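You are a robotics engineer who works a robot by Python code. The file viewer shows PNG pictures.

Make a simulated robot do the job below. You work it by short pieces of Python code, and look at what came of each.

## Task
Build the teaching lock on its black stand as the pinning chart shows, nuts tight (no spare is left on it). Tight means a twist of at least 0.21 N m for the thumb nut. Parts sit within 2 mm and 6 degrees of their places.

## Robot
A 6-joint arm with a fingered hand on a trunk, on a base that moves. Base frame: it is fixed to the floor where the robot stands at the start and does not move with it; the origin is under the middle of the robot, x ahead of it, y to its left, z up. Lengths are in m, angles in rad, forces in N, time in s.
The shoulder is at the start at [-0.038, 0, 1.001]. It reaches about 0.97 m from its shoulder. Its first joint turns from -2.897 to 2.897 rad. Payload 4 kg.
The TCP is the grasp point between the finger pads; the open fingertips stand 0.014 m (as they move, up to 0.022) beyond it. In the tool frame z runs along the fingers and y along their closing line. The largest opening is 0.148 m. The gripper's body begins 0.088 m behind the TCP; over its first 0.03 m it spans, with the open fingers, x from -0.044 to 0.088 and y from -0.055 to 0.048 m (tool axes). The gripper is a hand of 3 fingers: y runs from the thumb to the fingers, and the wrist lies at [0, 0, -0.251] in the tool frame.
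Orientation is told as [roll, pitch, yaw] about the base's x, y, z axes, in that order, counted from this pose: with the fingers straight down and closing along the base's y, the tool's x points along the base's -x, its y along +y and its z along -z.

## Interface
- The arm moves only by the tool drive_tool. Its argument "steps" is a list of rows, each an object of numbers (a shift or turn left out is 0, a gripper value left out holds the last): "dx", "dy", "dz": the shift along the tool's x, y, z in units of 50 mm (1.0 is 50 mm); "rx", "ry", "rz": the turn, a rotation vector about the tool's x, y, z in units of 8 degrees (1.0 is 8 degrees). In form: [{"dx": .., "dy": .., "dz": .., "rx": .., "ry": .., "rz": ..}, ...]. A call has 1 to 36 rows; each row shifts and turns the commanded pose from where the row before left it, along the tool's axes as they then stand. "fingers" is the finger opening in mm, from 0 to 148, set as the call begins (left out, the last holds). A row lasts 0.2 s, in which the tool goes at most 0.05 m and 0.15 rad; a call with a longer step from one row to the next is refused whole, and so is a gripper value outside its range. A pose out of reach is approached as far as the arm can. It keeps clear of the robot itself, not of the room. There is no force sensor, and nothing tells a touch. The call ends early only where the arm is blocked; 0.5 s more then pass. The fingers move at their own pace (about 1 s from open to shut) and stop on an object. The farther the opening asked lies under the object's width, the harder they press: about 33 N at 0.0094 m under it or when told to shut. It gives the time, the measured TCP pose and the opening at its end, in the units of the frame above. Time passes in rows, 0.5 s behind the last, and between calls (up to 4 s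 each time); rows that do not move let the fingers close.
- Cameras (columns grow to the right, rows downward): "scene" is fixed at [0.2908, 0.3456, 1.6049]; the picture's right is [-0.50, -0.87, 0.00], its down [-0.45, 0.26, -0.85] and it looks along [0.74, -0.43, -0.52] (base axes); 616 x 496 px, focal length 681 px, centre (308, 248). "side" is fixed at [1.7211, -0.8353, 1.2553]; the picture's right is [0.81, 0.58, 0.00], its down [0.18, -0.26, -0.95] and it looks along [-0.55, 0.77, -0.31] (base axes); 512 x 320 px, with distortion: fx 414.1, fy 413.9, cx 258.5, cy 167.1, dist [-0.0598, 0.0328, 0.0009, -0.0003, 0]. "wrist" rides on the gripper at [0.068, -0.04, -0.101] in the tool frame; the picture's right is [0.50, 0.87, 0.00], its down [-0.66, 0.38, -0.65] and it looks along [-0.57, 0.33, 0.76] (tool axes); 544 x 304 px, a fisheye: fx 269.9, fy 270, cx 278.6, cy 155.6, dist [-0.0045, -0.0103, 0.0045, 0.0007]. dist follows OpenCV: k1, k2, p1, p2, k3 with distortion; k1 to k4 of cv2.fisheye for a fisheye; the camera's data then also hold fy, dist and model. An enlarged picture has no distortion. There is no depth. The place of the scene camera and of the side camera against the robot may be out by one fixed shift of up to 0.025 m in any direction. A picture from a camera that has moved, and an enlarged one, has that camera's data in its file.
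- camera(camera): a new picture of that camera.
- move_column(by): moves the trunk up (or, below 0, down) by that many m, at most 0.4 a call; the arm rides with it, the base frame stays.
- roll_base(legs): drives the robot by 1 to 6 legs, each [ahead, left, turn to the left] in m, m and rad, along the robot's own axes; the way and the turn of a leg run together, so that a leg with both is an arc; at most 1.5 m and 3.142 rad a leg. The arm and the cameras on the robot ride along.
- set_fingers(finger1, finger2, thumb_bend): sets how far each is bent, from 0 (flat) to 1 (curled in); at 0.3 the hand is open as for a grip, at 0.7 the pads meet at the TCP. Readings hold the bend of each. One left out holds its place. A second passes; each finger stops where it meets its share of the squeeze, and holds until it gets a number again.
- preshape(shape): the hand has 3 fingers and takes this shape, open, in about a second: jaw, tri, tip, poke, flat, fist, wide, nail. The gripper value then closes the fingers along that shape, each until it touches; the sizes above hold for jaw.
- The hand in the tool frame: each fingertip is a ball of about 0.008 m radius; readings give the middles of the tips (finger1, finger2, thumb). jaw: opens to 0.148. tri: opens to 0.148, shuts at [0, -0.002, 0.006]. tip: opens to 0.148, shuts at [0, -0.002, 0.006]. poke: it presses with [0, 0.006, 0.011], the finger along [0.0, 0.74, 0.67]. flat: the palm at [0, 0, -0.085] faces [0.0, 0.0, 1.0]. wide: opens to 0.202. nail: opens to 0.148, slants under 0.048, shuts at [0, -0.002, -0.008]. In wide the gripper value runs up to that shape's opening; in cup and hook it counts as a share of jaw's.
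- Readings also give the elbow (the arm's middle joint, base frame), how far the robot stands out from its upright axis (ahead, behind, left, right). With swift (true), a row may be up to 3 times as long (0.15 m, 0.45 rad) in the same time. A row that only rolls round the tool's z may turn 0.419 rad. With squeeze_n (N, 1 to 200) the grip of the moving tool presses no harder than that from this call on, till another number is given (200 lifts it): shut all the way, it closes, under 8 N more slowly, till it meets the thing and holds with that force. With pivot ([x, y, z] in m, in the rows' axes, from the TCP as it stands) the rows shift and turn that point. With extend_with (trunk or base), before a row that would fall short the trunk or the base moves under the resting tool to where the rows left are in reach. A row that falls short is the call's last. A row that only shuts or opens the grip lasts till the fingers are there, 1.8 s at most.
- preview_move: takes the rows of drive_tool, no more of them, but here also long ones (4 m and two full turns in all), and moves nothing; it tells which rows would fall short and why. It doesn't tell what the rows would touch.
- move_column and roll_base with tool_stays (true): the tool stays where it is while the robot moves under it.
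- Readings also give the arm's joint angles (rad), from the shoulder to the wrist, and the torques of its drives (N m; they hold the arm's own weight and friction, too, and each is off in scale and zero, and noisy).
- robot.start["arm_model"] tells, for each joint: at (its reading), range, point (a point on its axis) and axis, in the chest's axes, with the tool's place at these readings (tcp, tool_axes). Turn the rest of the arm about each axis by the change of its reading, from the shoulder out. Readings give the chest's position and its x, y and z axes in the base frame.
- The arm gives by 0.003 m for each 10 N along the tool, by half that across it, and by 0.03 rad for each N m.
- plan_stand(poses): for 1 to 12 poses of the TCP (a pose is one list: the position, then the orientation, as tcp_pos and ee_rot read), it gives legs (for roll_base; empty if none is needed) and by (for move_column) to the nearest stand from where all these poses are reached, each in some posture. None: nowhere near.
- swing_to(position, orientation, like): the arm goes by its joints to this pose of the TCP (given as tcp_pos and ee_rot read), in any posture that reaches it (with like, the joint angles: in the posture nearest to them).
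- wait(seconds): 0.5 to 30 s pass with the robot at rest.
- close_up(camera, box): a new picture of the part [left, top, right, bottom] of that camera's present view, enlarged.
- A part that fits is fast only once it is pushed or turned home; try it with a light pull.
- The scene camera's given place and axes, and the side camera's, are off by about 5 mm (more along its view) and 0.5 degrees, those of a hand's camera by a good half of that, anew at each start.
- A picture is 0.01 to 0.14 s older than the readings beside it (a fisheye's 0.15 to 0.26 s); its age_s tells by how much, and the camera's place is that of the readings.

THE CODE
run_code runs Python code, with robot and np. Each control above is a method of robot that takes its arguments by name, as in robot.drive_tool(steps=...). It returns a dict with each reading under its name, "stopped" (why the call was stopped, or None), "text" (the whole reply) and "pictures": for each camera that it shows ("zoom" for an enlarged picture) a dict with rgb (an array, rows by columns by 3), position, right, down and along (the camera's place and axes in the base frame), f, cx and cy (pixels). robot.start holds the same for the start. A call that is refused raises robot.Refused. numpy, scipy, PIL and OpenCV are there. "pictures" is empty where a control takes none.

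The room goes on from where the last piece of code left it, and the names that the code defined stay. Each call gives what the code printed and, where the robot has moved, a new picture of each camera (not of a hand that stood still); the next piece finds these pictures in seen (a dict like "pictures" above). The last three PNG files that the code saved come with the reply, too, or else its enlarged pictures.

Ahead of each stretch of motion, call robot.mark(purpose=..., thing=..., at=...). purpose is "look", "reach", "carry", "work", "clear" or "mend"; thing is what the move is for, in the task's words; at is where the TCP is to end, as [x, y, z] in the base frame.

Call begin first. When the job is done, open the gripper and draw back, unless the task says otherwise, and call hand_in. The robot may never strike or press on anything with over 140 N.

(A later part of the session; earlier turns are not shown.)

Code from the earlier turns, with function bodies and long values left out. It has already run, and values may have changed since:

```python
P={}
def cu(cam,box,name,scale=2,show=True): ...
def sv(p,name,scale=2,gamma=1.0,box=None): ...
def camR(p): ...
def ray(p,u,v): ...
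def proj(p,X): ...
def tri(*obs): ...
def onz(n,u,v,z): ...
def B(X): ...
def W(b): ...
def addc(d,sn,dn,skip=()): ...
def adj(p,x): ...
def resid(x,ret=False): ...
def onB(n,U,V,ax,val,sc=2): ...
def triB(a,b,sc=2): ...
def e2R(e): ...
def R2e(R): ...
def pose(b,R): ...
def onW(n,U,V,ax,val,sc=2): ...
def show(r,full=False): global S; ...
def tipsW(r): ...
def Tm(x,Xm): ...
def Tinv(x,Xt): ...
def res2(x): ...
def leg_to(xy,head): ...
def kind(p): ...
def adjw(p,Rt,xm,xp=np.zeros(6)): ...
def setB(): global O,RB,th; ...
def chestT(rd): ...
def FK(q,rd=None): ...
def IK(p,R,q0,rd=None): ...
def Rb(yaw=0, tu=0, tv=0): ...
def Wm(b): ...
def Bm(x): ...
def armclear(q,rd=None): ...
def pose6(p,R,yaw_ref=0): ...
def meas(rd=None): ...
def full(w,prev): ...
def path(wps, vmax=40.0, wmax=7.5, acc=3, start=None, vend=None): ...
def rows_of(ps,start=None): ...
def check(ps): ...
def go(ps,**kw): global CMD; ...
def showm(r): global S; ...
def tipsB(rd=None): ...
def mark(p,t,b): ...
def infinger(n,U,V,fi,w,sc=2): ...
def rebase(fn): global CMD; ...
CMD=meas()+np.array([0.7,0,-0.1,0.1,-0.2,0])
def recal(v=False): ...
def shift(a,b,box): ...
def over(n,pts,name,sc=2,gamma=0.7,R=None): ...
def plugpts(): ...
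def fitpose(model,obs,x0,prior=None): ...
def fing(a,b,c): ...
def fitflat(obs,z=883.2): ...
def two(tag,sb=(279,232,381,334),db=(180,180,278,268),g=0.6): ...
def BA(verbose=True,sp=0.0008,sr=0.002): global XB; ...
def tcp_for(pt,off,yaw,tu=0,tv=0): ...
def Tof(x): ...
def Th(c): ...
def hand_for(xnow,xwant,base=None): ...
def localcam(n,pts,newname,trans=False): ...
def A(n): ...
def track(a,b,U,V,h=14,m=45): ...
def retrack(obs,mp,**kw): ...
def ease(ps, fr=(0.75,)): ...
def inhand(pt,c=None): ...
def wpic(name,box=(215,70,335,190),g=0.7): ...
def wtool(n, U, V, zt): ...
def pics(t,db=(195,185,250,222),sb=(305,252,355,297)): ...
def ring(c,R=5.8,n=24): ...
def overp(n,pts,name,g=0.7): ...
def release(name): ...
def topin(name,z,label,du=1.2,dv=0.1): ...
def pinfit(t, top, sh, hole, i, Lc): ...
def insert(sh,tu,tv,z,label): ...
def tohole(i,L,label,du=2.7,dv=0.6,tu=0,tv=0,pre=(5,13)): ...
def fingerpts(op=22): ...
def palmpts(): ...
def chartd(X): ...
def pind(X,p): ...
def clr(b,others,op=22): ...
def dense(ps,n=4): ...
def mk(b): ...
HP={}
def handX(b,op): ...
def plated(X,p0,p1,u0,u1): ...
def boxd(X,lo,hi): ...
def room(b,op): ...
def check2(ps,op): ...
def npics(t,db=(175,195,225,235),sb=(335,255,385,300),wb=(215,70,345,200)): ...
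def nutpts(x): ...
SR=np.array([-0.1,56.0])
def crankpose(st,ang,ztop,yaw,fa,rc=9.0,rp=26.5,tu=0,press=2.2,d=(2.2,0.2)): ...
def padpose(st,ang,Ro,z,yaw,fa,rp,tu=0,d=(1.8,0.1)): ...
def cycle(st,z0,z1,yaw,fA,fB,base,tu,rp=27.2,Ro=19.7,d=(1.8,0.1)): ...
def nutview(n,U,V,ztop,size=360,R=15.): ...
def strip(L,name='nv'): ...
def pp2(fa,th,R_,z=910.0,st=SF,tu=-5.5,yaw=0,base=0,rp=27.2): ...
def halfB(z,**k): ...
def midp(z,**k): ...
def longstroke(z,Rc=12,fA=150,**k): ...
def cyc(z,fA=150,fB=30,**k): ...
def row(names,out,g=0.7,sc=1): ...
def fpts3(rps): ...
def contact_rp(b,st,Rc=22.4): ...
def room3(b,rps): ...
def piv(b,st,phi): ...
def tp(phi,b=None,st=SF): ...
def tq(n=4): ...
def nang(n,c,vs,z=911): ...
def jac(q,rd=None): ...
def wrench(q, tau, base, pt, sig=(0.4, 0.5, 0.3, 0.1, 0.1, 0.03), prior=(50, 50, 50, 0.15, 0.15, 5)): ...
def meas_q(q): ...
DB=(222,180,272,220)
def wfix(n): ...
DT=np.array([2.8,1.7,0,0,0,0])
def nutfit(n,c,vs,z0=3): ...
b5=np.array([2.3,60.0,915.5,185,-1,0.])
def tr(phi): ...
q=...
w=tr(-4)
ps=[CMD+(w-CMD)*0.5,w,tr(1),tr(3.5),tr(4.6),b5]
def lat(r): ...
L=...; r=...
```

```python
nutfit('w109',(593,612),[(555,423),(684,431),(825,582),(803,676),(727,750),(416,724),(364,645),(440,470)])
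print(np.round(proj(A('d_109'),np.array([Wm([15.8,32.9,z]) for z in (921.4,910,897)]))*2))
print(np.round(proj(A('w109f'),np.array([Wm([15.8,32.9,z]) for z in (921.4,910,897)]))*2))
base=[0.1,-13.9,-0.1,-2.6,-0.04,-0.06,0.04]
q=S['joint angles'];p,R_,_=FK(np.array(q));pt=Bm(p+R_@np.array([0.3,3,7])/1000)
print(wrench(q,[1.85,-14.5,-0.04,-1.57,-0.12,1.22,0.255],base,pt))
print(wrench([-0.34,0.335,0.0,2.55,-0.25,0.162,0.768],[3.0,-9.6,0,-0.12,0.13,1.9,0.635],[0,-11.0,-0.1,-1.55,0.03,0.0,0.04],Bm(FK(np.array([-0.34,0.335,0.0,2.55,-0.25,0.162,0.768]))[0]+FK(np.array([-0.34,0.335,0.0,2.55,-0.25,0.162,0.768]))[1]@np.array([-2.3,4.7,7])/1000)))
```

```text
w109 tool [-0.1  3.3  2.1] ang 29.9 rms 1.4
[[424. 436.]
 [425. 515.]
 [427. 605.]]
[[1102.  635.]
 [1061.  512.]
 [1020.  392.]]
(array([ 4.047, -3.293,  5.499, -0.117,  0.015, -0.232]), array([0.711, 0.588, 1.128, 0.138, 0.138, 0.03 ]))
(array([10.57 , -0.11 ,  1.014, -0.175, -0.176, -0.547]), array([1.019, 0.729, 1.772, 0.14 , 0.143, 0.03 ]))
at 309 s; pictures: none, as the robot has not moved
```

```python
b5=np.array([2.6,60.0,915.6,185,-1,0.])
mark('work','rear thumb nut',tr(-9.5))
r=go([tr(-9),tr(-5),tr(0),tr(3.5),tr(4.7),b5],fingers=33.5,squeeze_n=200);L=lat(r)
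r=go([CMD.copy()],fingers=0,squeeze_n=28);L=lat(r)
if np.abs(L[:,1]).max()<3 and L[:2,0].max()<21.5:
    r=go([tr(p) for p in (3,-2,-7,-9.5)]);lat(r)
    for i in range(6):
        r=robot.wait(seconds=0.5);showm(r);L=lat(r)
        if r['joint torques'][-1]>0.45 or np.abs(L[:,1]).max()>9: break
wpic('w110',box=(215,70,345,200))
cu('scene',[284,270,316,296],'s_110',show=False);sv(P['s_110'],'s_110',2,0.55)
cu('side',list(DB),'d_110',show=False);sv(P['d_110'],'d_110',2,0.7)
```

```text
t 310.9 stop None  at [  1.   59.1 913.5 185.1  -0.9   0.1] err [-1.6 -0.9 -2.1  0.1  0.1  0.1] open 0.0347 bend [0.61, 0.61, 0.61] q [-0.229, 0.487, 0.0, 2.152, -0.026, 0.445, -2.991] tq [-0.26, -14.7, 0.06, -2.5, -0.09, -0.14, 0.04]
radial,lateral [(np.float64(24.2), np.float64(0.3)), (np.float64(24.5), np.float64(-1.1)), (np.float64(25.1), np.float64(-0.1))]
t 312.8 stop None  at [  2.1  60.5 913.9 184.8  -0.9   0.2] err [-0.5  0.5 -1.7 -0.2  0.1  0.2] open 0.0234 bend [0.64, 0.64, 0.65] q [-0.229, 0.49, 0.0, 2.149, -0.026, 0.445, -2.988] tq [-0.11, -15.29, 0.02, -2.83, -0.08, -0.12, 0.0]
radial,lateral [(np.float64(19.0), np.float64(-0.5)), (np.float64(20.0), np.float64(0.9)), (np.float64(15.8), np.float64(-0.1))]
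t 314.1 stop None  at [ -0.2  60.8 915.1 170.4  -0.9   0.3] err [-3.4  0.9 -0.5 -0.1  0.   0.1] open 0.0226 bend [0.64, 0.65, 0.65] q [-0.229, 0.49, 0.0, 2.147, -0.021, 0.447, -2.742] tq [2.1, -16.33, 0.0, -3.09, -0.41, 0.26, 0.15]
radial,lateral [(np.float64(21.1), np.float64(-2.7)), (np.float64(19.5), np.float64(-2.8)), (np.float64(15.8), np.float64(-0.1))]
t 314.6 stop None  at [ -0.1  60.8 915.2 170.5  -0.9   0.3] err [-3.2  0.8 -0.4  0.   0.   0.1] open 0.0226 bend [0.64, 0.65, 0.65] q [-0.229, 0.49, 0.0, 2.147, -0.021, 0.447, -2.744] tq [2.21, -16.53, -0.22, -2.85, -0.34, 0.28, 0.13]
radial,lateral [(np.float64(19.9), np.float64(-2.1)), (np.float64(19.5), np.float64(-2.8)), (np.float64(15.8), np.float64(-0.1))]
t 315.1 stop None  at [  0.   60.8 915.2 170.5  -0.9   0.2] err [-3.2  0.9 -0.4 -0.   0.1 -0. ] open 0.0226 bend [0.64, 0.65, 0.65] q [-0.227, 0.49, 0.0, 2.147, -0.021, 0.447, -2.745] tq [1.99, -16.41, 0.08, -3.14, -0.2, 0.31, 0.2]
radial,lateral [(np.float64(19.9), np.float64(-2.1)), (np.float64(18.6), np.float64(-2.1)), (np.float64(15.8), np.float64(-0.1))]
t 315.6 stop None  at [  0.2  60.9 915.2 170.7  -1.    0.2] err [-3.   1.  -0.4  0.2  0.  -0. ] open 0.0226 bend [0.64, 0.65, 0.65] q [-0.227, 0.49, 0.0, 2.147, -0.021, 0.447, -2.747] tq [1.81, -16.35, -0.23, -2.91, -0.13, 0.35, 0.21]
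radial,lateral [(np.float64(19.9), np.float64(-2.1)), (np.float64(19.4), np.float64(-0.9)), (np.float64(14.3), np.float64(-0.5))]
t 316.1 stop None  at [  0.3  61.  915.3 170.7  -1.    0.2] err [-2.9  1.  -0.3  0.2  0.  -0. ] open 0.0226 bend [0.64, 0.65, 0.65] q [-0.227, 0.49, 0.0, 2.147, -0.021, 0.447, -2.749] tq [1.49, -16.25, 0.0, -2.91, -0.12, 0.37, 0.23]
radial,lateral [(np.float64(20.2), np.float64(-1.6)), (np.float64(19.4), np.float64(-0.9)), (np.float64(14.3), np.float64(-0.5))]
t 316.6 stop None  at [  2.3  60.5 913.7 170.7  -1.    0.2] err [-0.9  0.5 -1.9  0.2  0.  -0. ] open 0.023 bend [0.64, 0.65, 0.65] q [-0.227, 0.49, 0.0, 2.147, -0.019, 0.447, -2.749] tq [1.38, -16.12, -0.23, -3.0, -0.04, 0.43, 0.25]
radial,lateral [(np.float64(20.2), np.float64(-1.6)), (np.float64(19.4), np.float64(-0.9)), (np.float64(14.3), np.float64(-0.5))]
t 317.1 stop None  at [  2.3  60.5 913.7 170.7  -1.1   0.2] err [-0.9  0.5 -1.9  0.2 -0.1 -0. ] open 0.0231 bend [0.64, 0.65, 0.65] q [-0.227, 0.49, 0.0, 2.147, -0.019, 0.447, -2.749] tq [1.41, -16.12, -0.2, -2.82, -0.09, 0.53, 0.27]
radial,lateral [(np.float64(20.2), np.float64(-1.6)), (np.float64(19.4), np.float64(-0.9)), (np.float64(14.3), np.float64(-0.5))]
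at 317 s; pictures: scene, wrist, side, w110.png, s_110.png, d_110.png
```

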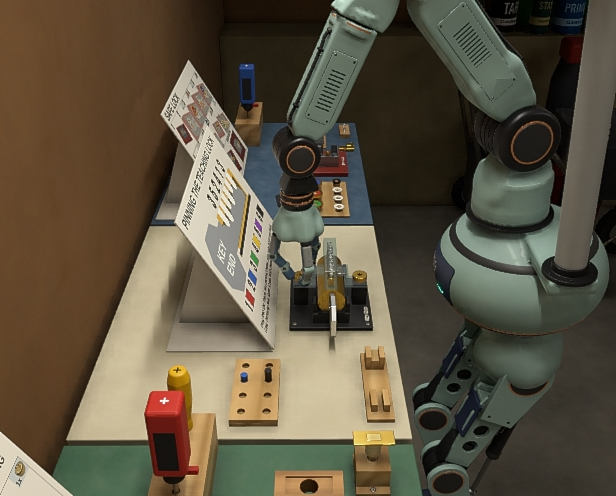

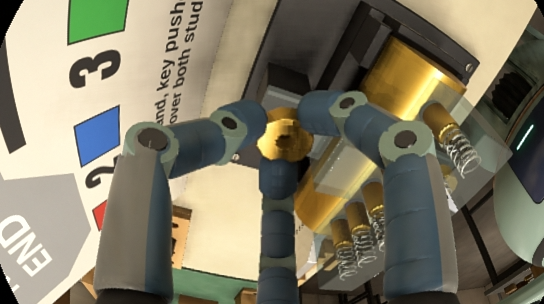

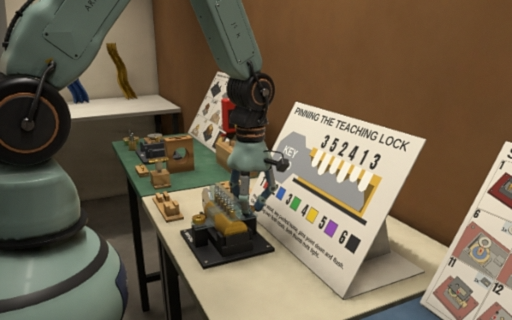

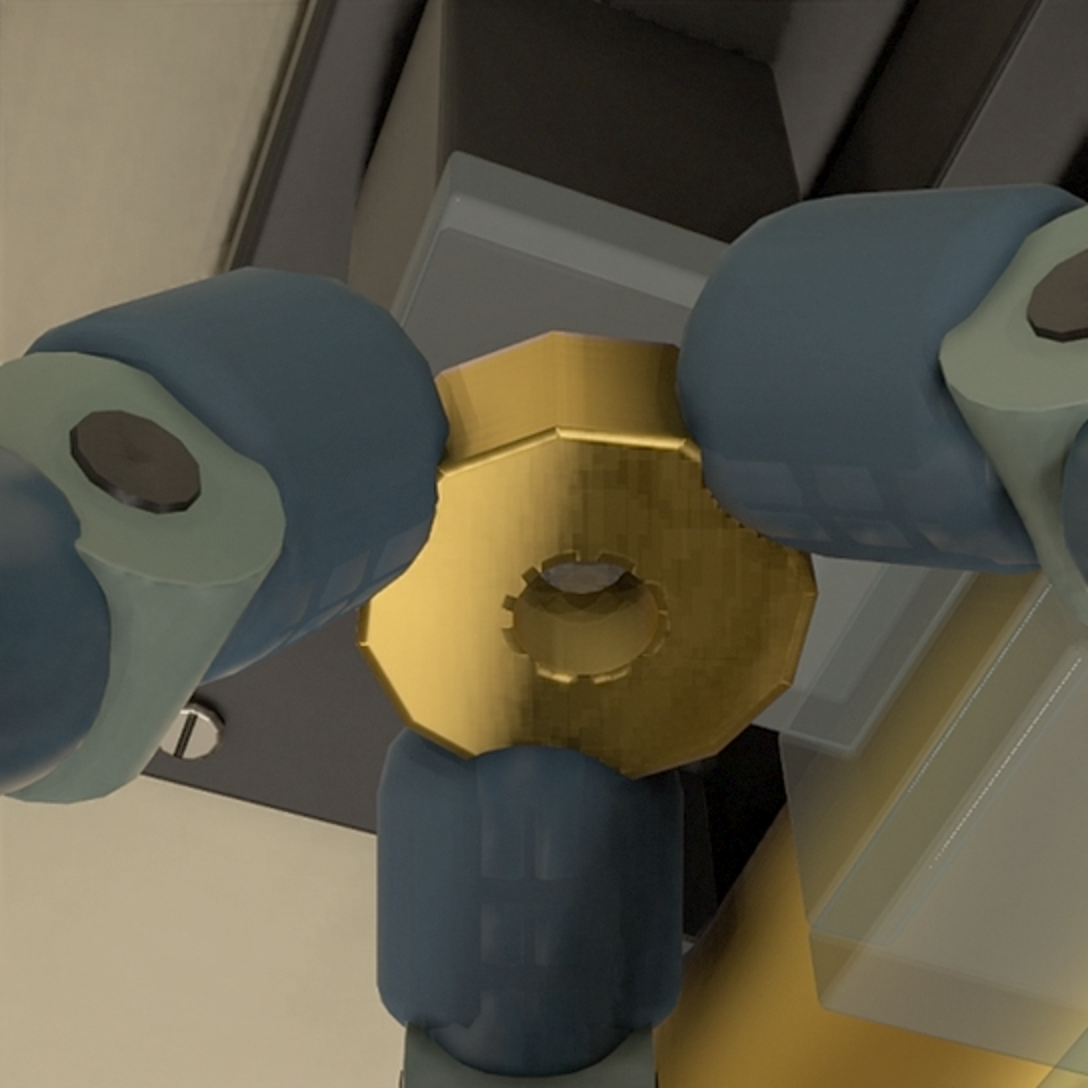

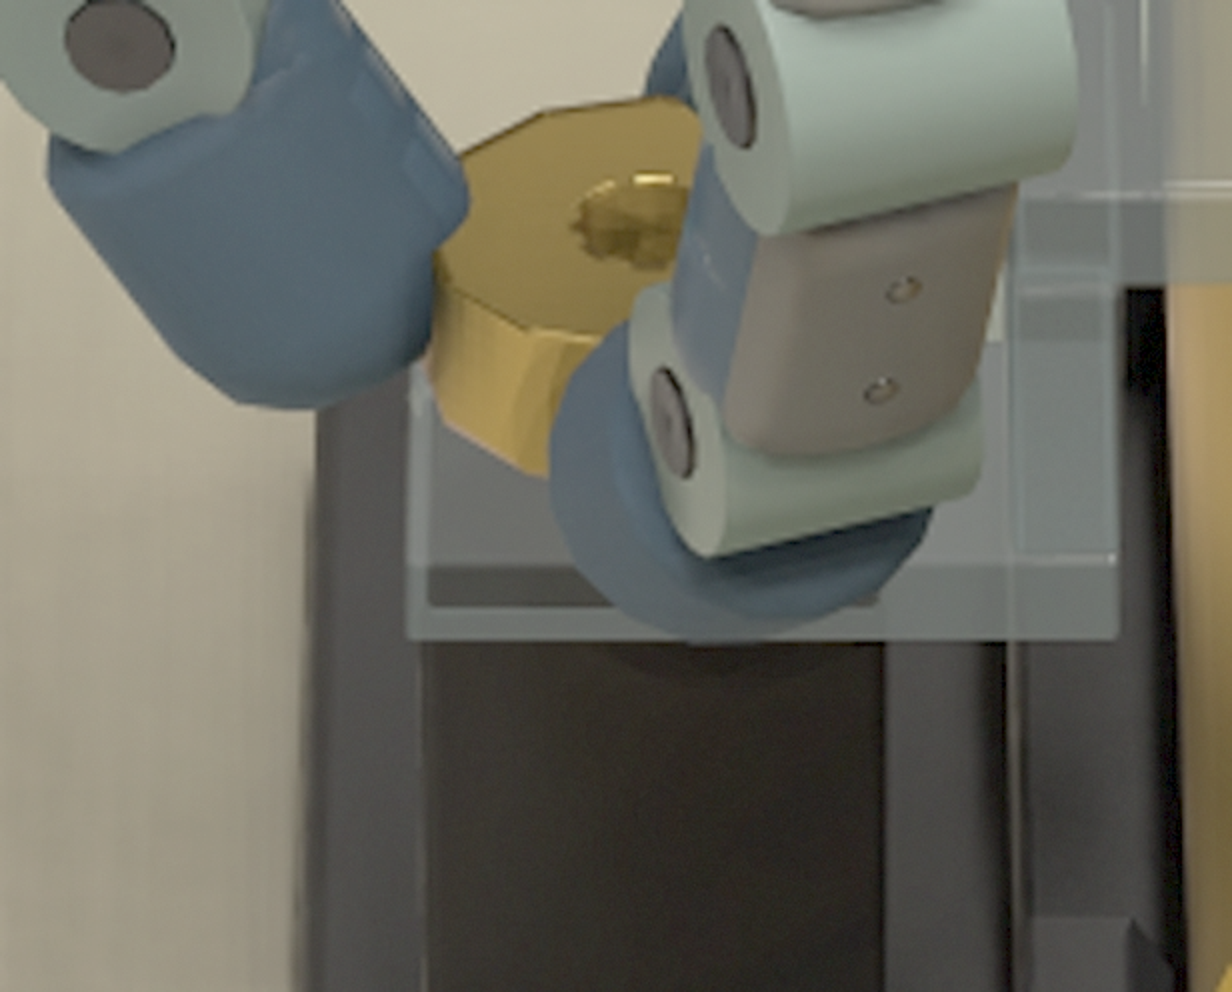

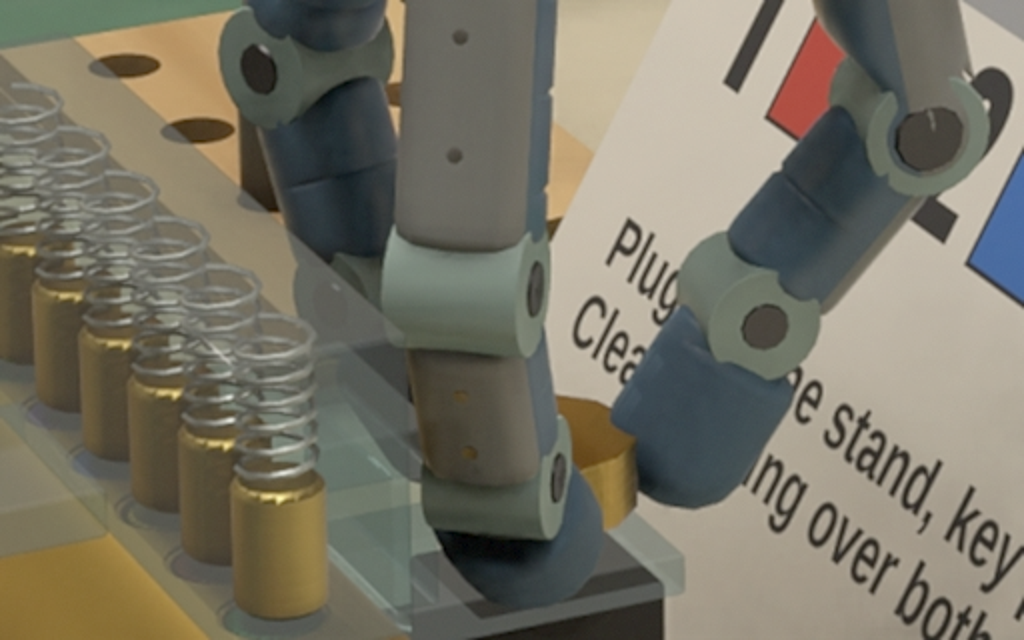

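```python
nutfit('w110',(586,616),[(557,430),(686,439),(817,592),(794,684),(716,757),(410,725),(359,644),(440,474)])
du=np.array([0.6,0,0,0,0,0])
mark('work','rear thumb nut',tr(-15.5)+du)
r=go([tr(-12.5)+du*0.5,tr(-15.5)+du]);lat(r)
for i in range(6):
    r=robot.wait(seconds=0.5);showm(r);L=lat(r)
    if r['joint torques'][-1]>0.47 or np.abs(L[:,1]).max()>9: break
wpic('w111',box=(215,70,345,200))
cu('scene',[270,225,350,290],'s_111',show=False);sv(P['s_111'],'s_111',2,0.7)
cu('side',list(DB),'d_111',show=False);sv(P['d_111'],'d_111',2,0.7)
```

```text
w110 tool [-1.1  3.1  2.9] ang 28.6 rms 1.8
t 318.0 stop None  at [  2.   60.8 915.4 164.9  -1.    0.4] err [-2.   0.9 -0.2  0.4 -0.   0. ] open 0.0226 bend [0.64, 0.65, 0.65] q [-0.223, 0.489, 0.0, 2.149, -0.014, 0.445, -2.656] tq [2.46, -16.01, 0.1, -1.91, -0.21, 1.08, 0.3]
radial,lateral [(np.float64(18.8), np.float64(-0.2)), (np.float64(19.4), np.float64(-0.9)), (np.float64(14.3), np.float64(-0.5))]
t 318.5 stop None  at [  2.   60.7 915.4 164.9  -1.    0.4] err [-2.   0.8 -0.2  0.4 -0.   0. ] open 0.0228 bend [0.64, 0.65, 0.65] q [-0.223, 0.489, 0.0, 2.149, -0.014, 0.445, -2.656] tq [2.64, -15.99, 0.0, -2.05, -0.27, 1.12, 0.37]
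radial,lateral [(np.float64(18.8), np.float64(-0.2)), (np.float64(19.4), np.float64(-0.9)), (np.float64(14.3), np.float64(-0.5))]
t 319.0 stop None  at [  2.   60.7 915.4 164.9  -1.    0.4] err [-2.   0.8 -0.2  0.4 -0.   0.1] open 0.0227 bend [0.64, 0.65, 0.65] q [-0.223, 0.489, 0.0, 2.149, -0.014, 0.445, -2.656] tq [2.57, -16.0, -0.32, -2.18, -0.27, 1.08, 0.41]
radial,lateral [(np.float64(18.8), np.float64(-0.2)), (np.float64(19.4), np.float64(-0.9)), (np.float64(14.3), np.float64(-0.5))]
t 319.6 stop None  at [  2.   60.7 915.4 164.9  -1.    0.4] err [-2.   0.8 -0.2  0.4 -0.   0.1] open 0.0229 bend [0.64, 0.65, 0.65] q [-0.223, 0.489, 0.0, 2.149, -0.014, 0.445, -2.658] tq [2.62, -15.88, -0.1, -2.02, -0.19, 0.97, 0.34]
radial,lateral [(np.float64(18.8), np.float64(-0.2)), (np.float64(19.4), np.float64(-0.9)), (np.float64(14.3), np.float64(-0.5))]
t 320.1 stop None  at [  2.   60.7 915.4 164.9  -0.8   0.4] err [-2.   0.8 -0.2  0.4  0.1  0.1] open 0.0228 bend [0.64, 0.65, 0.65] q [-0.223, 0.489, 0.0, 2.149, -0.014, 0.445, -2.658] tq [2.31, -16.04, -0.14, -2.11, -0.23, 1.04, 0.37]
radial,lateral [(np.float64(18.8), np.float64(-0.2)), (np.float64(19.4), np.float64(-0.9)), (np.float64(14.3), np.float64(-0.5))]
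t 320.6 stop None  at [  2.   60.7 915.4 164.9  -0.8   0.4] err [-2.   0.8 -0.2  0.4  0.1  0.1] open 0.0228 bend [0.64, 0.65, 0.65] q [-0.223, 0.489, 0.0, 2.149, -0.014, 0.445, -2.658] tq [2.58, -16.07, -0.2, -2.22, -0.24, 1.03, 0.39]
radial,lateral [(np.float64(18.8), np.float64(-0.2)), (np.float64(19.4), np.float64(-0.9)), (np.float64(14.3), np.float64(-0.5))]
t 321.1 stop None  at [  2.1  60.6 915.4 164.9  -0.8   0.4] err [-1.9  0.7 -0.2  0.4  0.1  0.1] open 0.0228 bend [0.64, 0.65, 0.65] q [-0.223, 0.489, 0.0, 2.149, -0.014, 0.445, -2.658] tq [2.58, -15.9, -0.24, -2.25, -0.22, 1.08, 0.39]
radial,lateral [(np.float64(18.8), np.float64(-0.2)), (np.float64(19.4), np.float64(-0.9)), (np.float64(14.3), np.float64(-0.5))]
at 321 s; pictures: scene, wrist, side, w111.png, s_111.png, d_111.png
```

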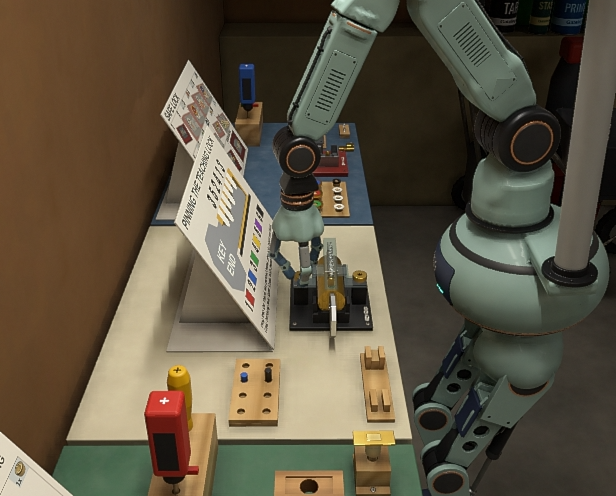

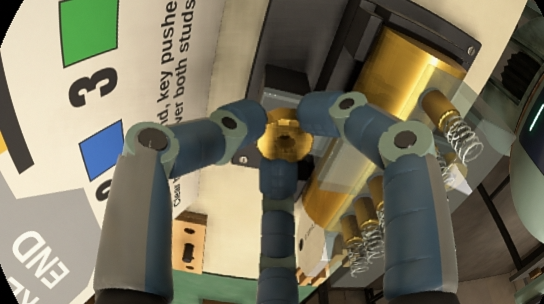

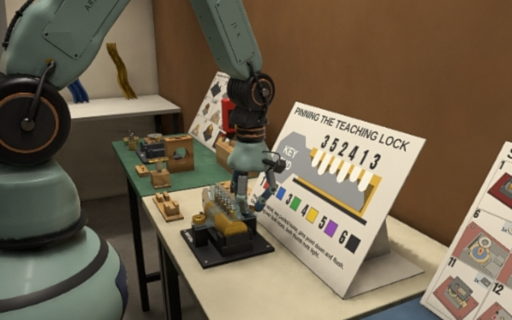

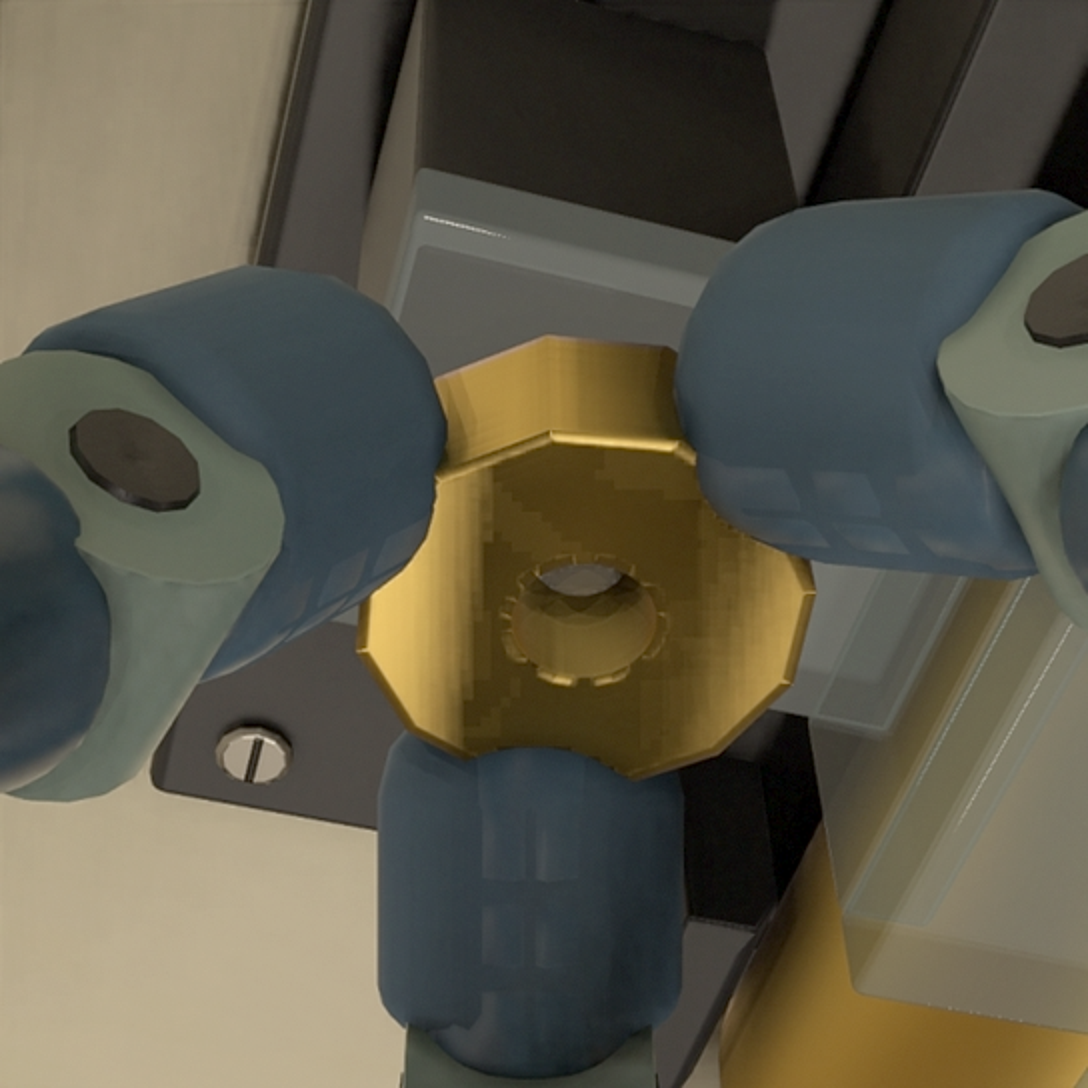

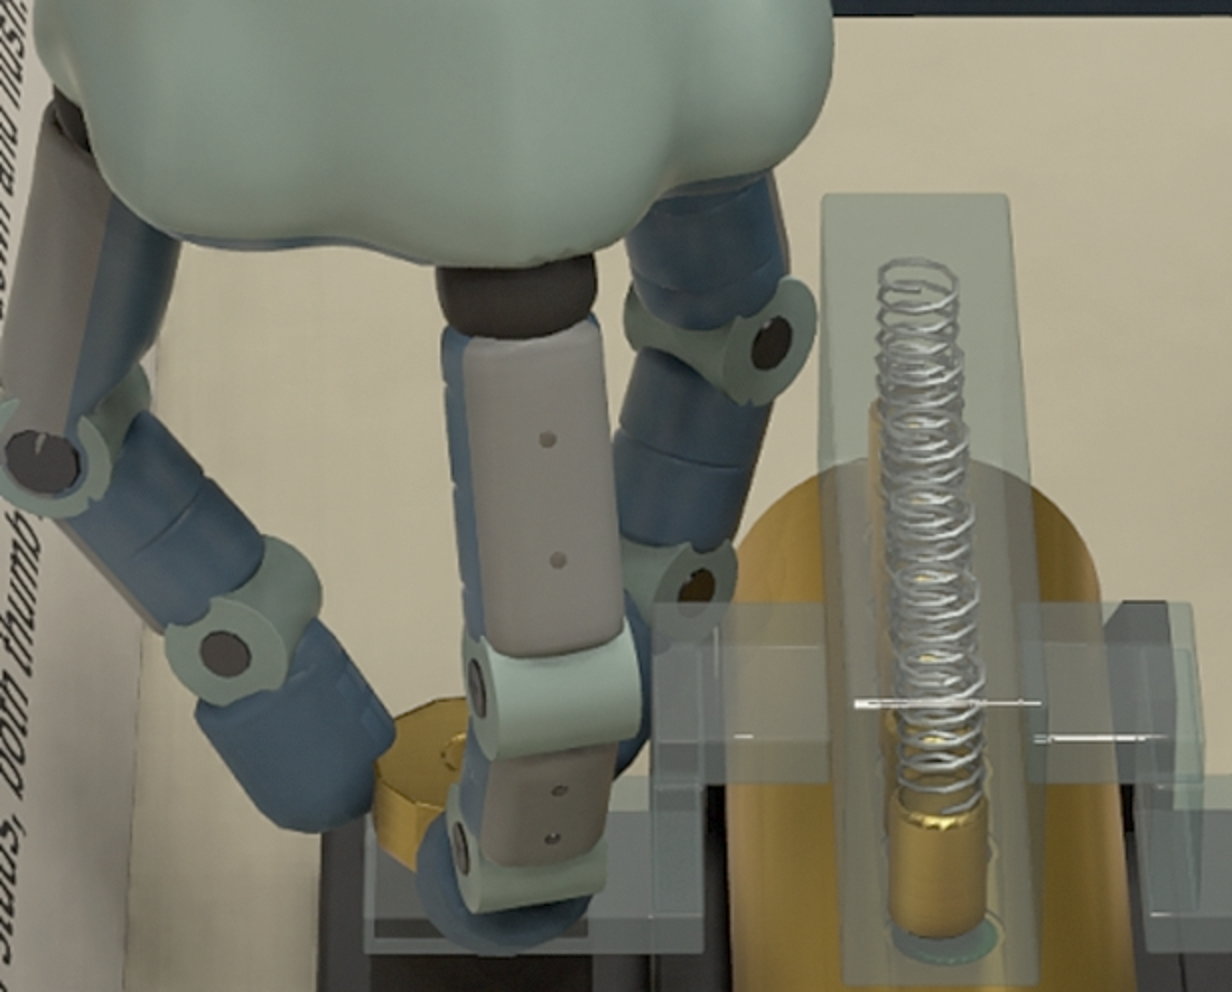

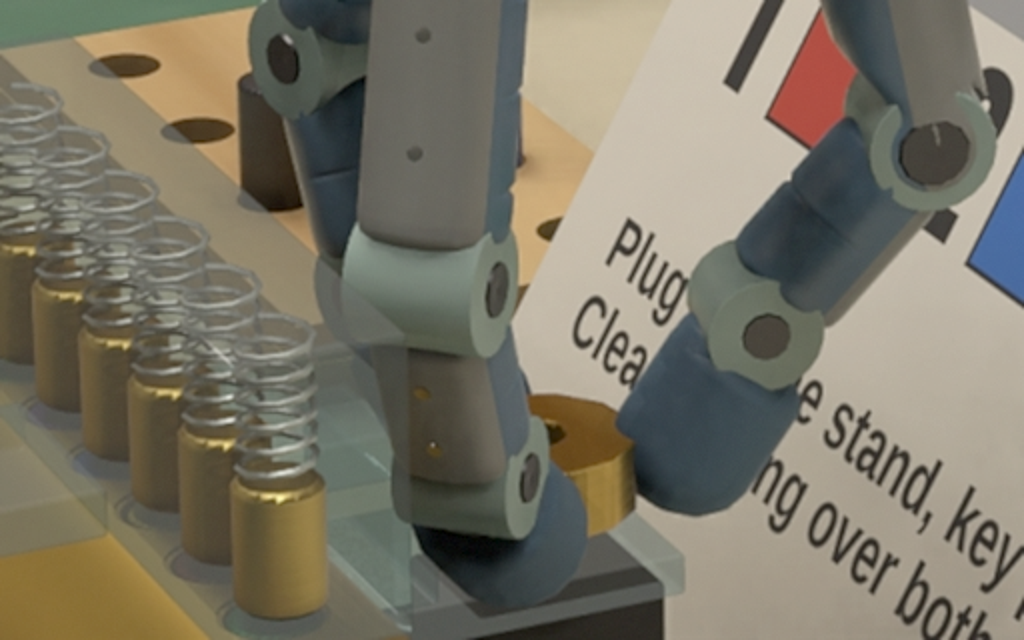

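```python
nutfit('w111',(584,618),[(552,432),(681,441),(815,593),(793,684),(718,755),(411,729),(357,651),(437,477)])
cu('side',[183,208,215,228],'d_112',show=False);sv(P['d_112'],'d_112',2,0.6)
cu('scene',[344,264,376,290],'s_112',show=False);sv(P['s_112'],'s_112',2,0.6)
```

```text
w111 tool [-1.2  3.3  2.8] ang 23.6 rms 1.2
at 321 s; pictures: d_112.png, s_112.png
```

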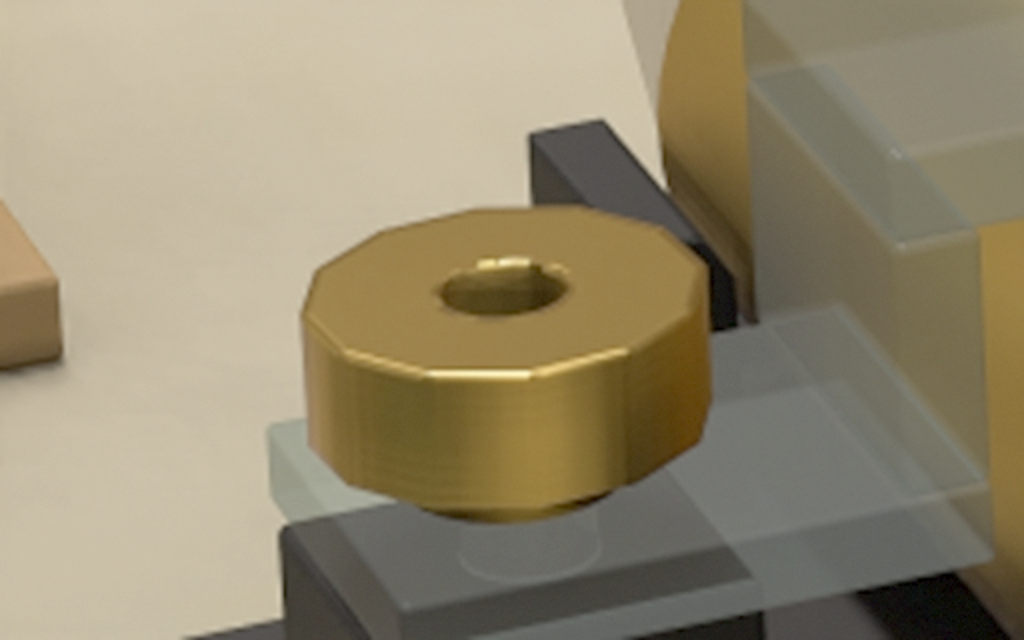

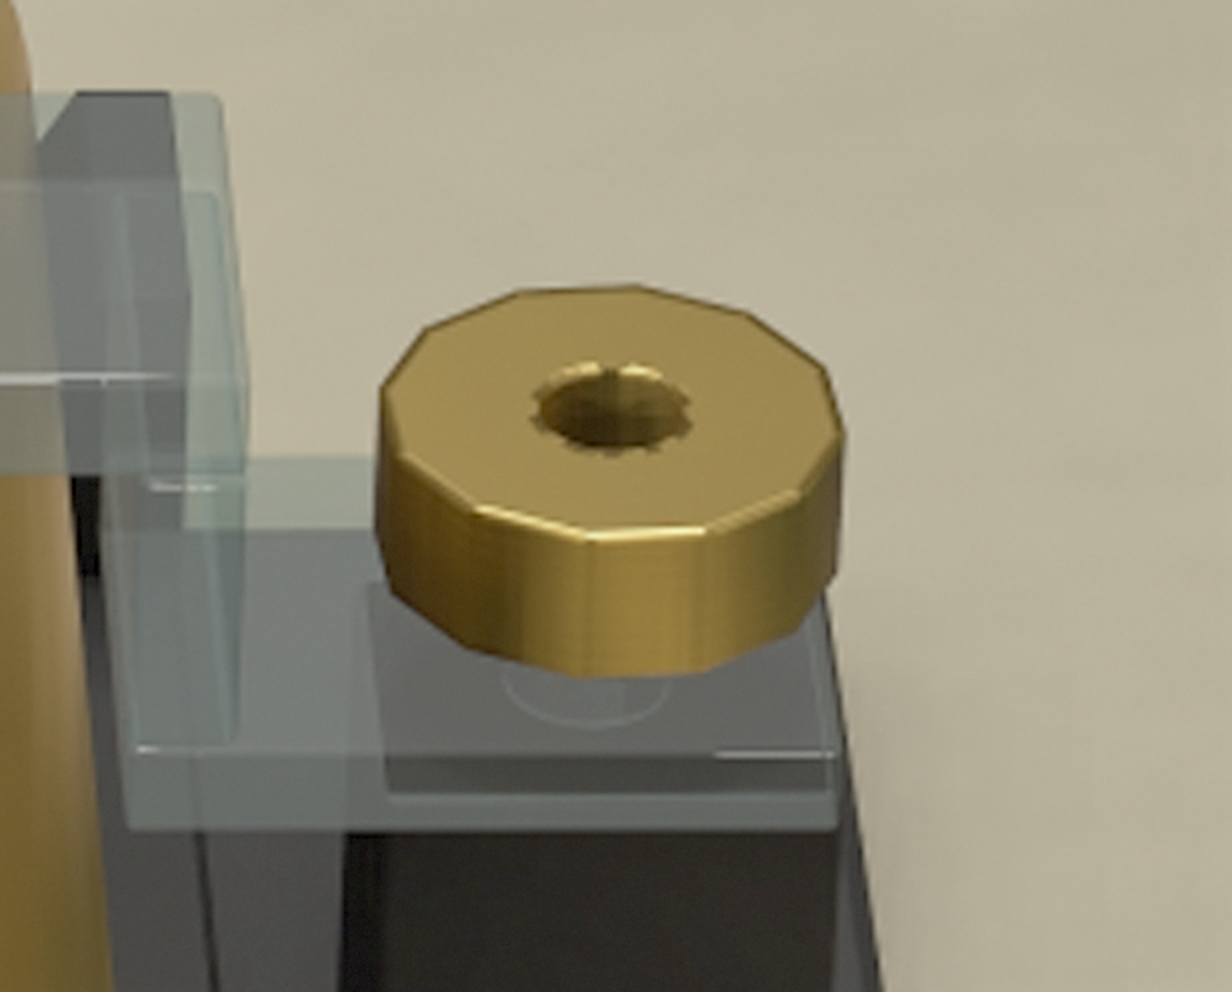

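```python
print(triB(('d_112',504,289),('s_112',612,408)))
nang('s_112',(612,408),[(519,291),(635,284),(749,312),(826,367),(846,434),(802,495),(706,532),(586,540),(472,513),(397,455),(380,389),(423,329)])
nang('d_112',(504,289),[(480,207),(583,207),(663,227),(707,265),(627,352),(531,376),(422,376),(342,352),(302,314),(314,271),(385,230)])
```

```text
(array([ -0.1, -55.9, 910.9]), np.float64(0.07))
s_112 [ -0.1 -55.8 911. ] [  20.  -10.  -41.  -71. -102. -132. -161.  170.  141.  111.   81.   51.] [20.3 19.8 19.1 18.6 18.  18.4 19.1 19.9 20.9 20.9 21.3 21.2]
d_112 [  0.1 -56.  911. ] [ 169.  139.  110.   80.   18.  -11.  -41.  -70. -100. -129. -161.] [19.2 18.5 19.9 19.7 18.3 19.5 19.3 19.6 20.  21.1 19.2]
at 321 s; pictures: none, as the robot has not moved
```

```python
nang('s_108',(652,218),[(560,338),(682,345),(465,295),(421,237),(437,175),(510,121),(623,97),(743,102)],z=910.9)
print('wrist said 7.7')
sv(P['d_94'],'d94',4,0.6,box=(180,140,315,245))
sv(P['d_91'],'d91',4,0.6,box=(180,140,315,245))
cu('side',[175,195,225,235],'d_113',show=False);sv(P['d_113'],'d113',4,0.6,box=(180,140,315,245))
```

```text
s_108 [  0.2  56.  910.9] [ 157. -172.  127.   98.   70.   39.    7.  -24.] [7.1 7.5 7.  8.3 9.8 9.  7.4 6.3]
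wrist said 7.7
at 321 s; pictures: d94.png, d91.png, d113.png
```

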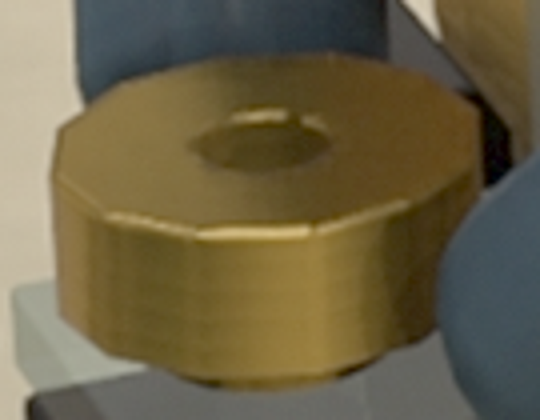

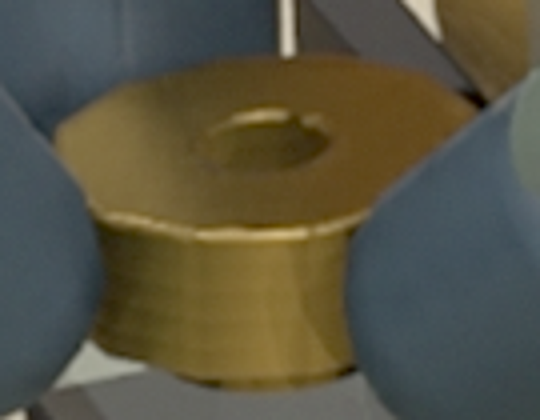

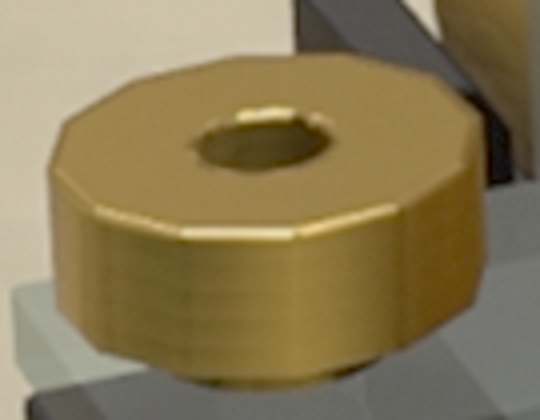

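```python
end=np.array([25,0,1100,165,0,0.])
mark('clear','rear thumb nut',end)
r=go([tr(-11)+du*0.5,tr(-5)]);lat(r)
a=tr(-1);a[2]+=2;a[1]+=0.8
b=tr(0);b[2]=935;b[1]+=2
ps=[tr(-2.5),a]+path([b,[4,60,990,180,0,0]],vmax=30,start=a,acc=2)
r=go(ps,fingers=33.5,squeeze_n=200)
r=go(ease(path([end],vmax=35)),fingers=90)
cu('side',[175,170,285,270],'d_fin',show=False);sv(P['d_fin'],'d_fin',2,0.7)
cu('scene',[280,230,385,340],'s_fin',show=False);sv(P['s_fin'],'s_fin',2,0.7)
```

```text
t 322.0 stop None  at [  3.1  60.5 913.8 175.3  -0.8   0.2] err [ 0.1  0.5 -1.8  0.3  0.1  0. ] open 0.0227 bend [0.65, 0.65, 0.65] q [-0.225, 0.489, 0.0, 2.15, -0.019, 0.445, -2.831] tq [-0.45, -15.48, 0.07, -1.85, 0.28, 0.57, 0.2]
radial,lateral [(np.float64(18.5), np.float64(4.1)), (np.float64(19.8), np.float64(4.4)), (np.float64(14.6), np.float64(0.2))]
t 324.3 stop None  at [  2.5  60.9 989.6 180.   -0.1  -0.1] err [-1.5  0.9 -0.4  0.  -0.1 -0.1] open 0.0344 bend [0.61, 0.61, 0.61] q [-0.23, 0.316, 0.0, 2.135, -0.028, 0.625, -2.902] tq [0.28, -12.89, -0.2, -3.32, -0.08, -0.06, 0.02]
t 326.0 stop None  at [  24.3    0.3 1098.6  164.7    0.1   -0.1] err [-0.7  0.3 -1.4 -0.3  0.1 -0.1] open 0.0899 bend [0.46, 0.46, 0.46] q [-0.216, -0.035, 0.0, 2.218, -0.024, 0.885, -2.66] tq [0.76, -8.06, -0.17, -4.01, -0.02, -0.07, 0.07]
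at 326 s; pictures: scene, wrist, side, d_fin.png, s_fin.png
```

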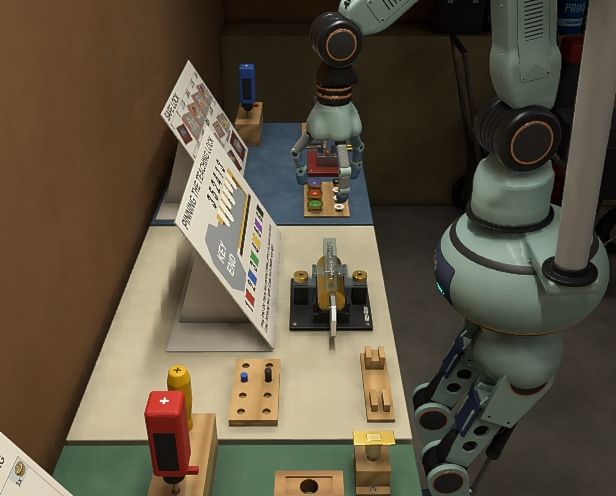

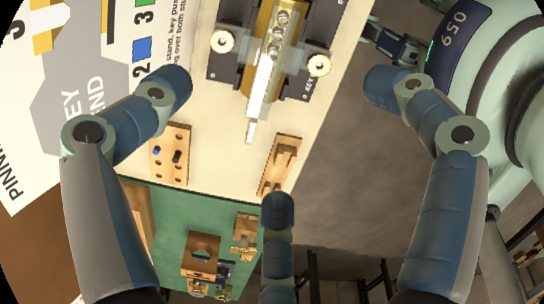

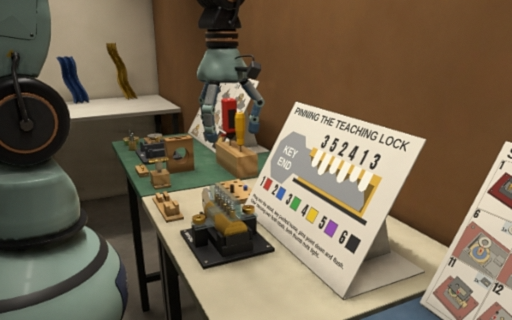

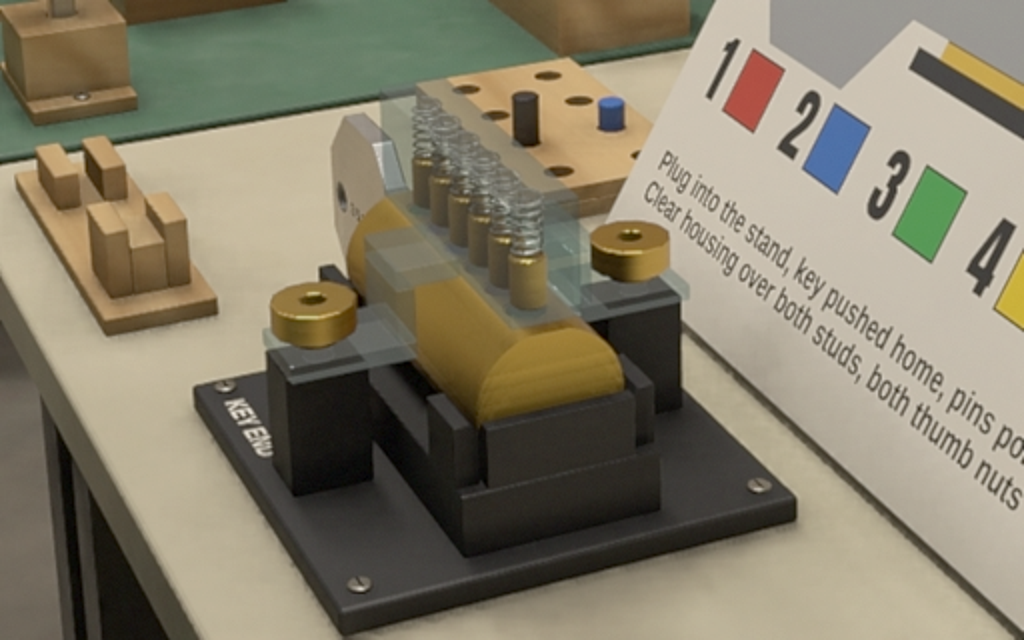

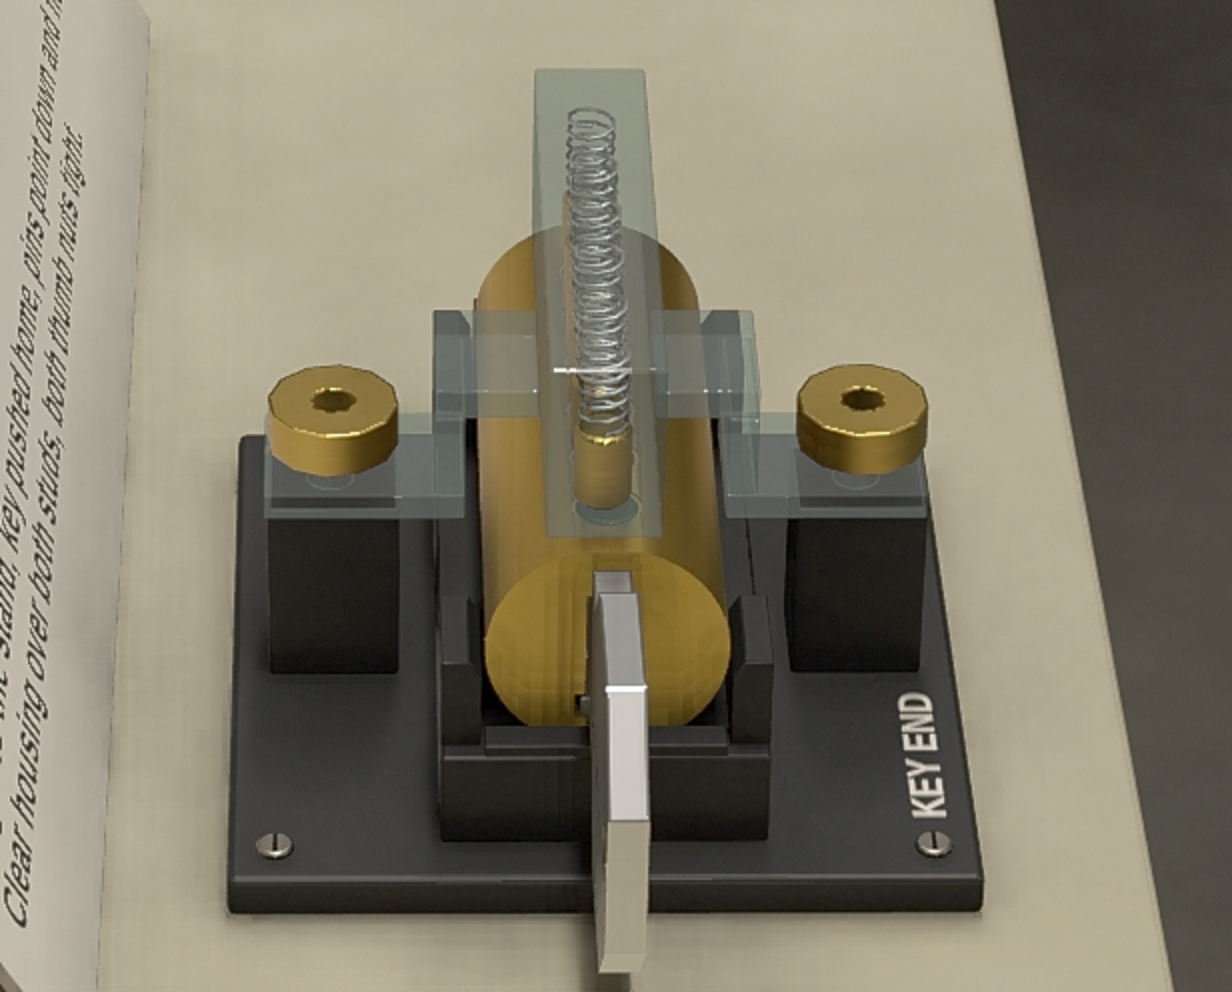

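```python
cu('scene',[292,264,324,290],'s_f1',show=False);sv(P['s_f1'],'s_f1',2,0.6)
cu('scene',[315,280,351,310],'s_f2',show=False);sv(P['s_f2'],'s_f2',2,0.6)
wpic('w_f',box=(205,0,345,150))
print([k for k in P if not k.startswith('w')][-70:])
print({k:np.round(v,1) for k,v in HP.items()})
```

```text
['s_78', 'd_79', 's_79', 'd_80', 's_80', 'd_81', 's_81', 'd_82', 's_82', 'd_83', 's_83', 'd_84', 's_84', 'd_85', 's_85', 'd_86', 's_86', 'd_88', 's_88', 'd_89', 's_89', 's_89b', 'd_89b', 's_90b', 'd_91', 's_91', 'd_92', 's_92', 's_93b', 'd_94', 's_94', 's_95b', 'd_97', 's_97', 'd_98', 's_98', 'd_99', 's_99', 's_99z', 'd_100', 's_100', 's_101', 'd_102', 's_102', 'd_103', 's_103', 's_104_0', 's_104_1', 's_104_2', 'd_104', 'd_105', 's_105', 's_107', 'd_107', 'd_107z', 's_107z', 'd_108', 's_108', 's_109', 'd_109', 's_110', 'd_110', 's_111', 'd_111', 'd_112', 's_112', 'd_113', 'd_fin', 's_fin', 's_f1']
{'t++': array([59.2, 11.5, 64.6]), 'b++': array([59.2, 11.5, 25.3]), 'fb++': array([15.6, 69.4,  0. ]), 'ft++': array([15.6, 69.4,  5.4]), 't+-': array([ 59.2, -11.5,  64.6]), 'b+-': array([ 59.2, -11.5,  25.3]), 'fb+-': array([ 15.6, -69.4,   0. ]), 'ft+-': array([ 15.6, -69.4,   5.4]), 't-+': array([-59.2,  11.5,  64.6]), 'b-+': array([-59.2,  11.5,  25.3]), 'fb-+': array([-15.6,  69.4,   0. ]), 'ft-+': array([-15.6,  69.4,   5.4]), 't--': array([-59.2, -11.5,  64.6]), 'b--': array([-59.2, -11.5,  25.3]), 'fb--': array([-15.6, -69.4,   0. ]), 'ft--': array([-15.6, -69.4,   5.4]), 'h+': array([ 0. , 55.9,  5.4]), 'h-': array([  0. , -55.9,   5.4]), 'hb+': array([ 0. , 55.9,  0. ]), 'hb-': array([  0. , -55.9,   0. ])}
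at 326 s; pictures: s_f1.png, s_f2.png, w_f.png
```

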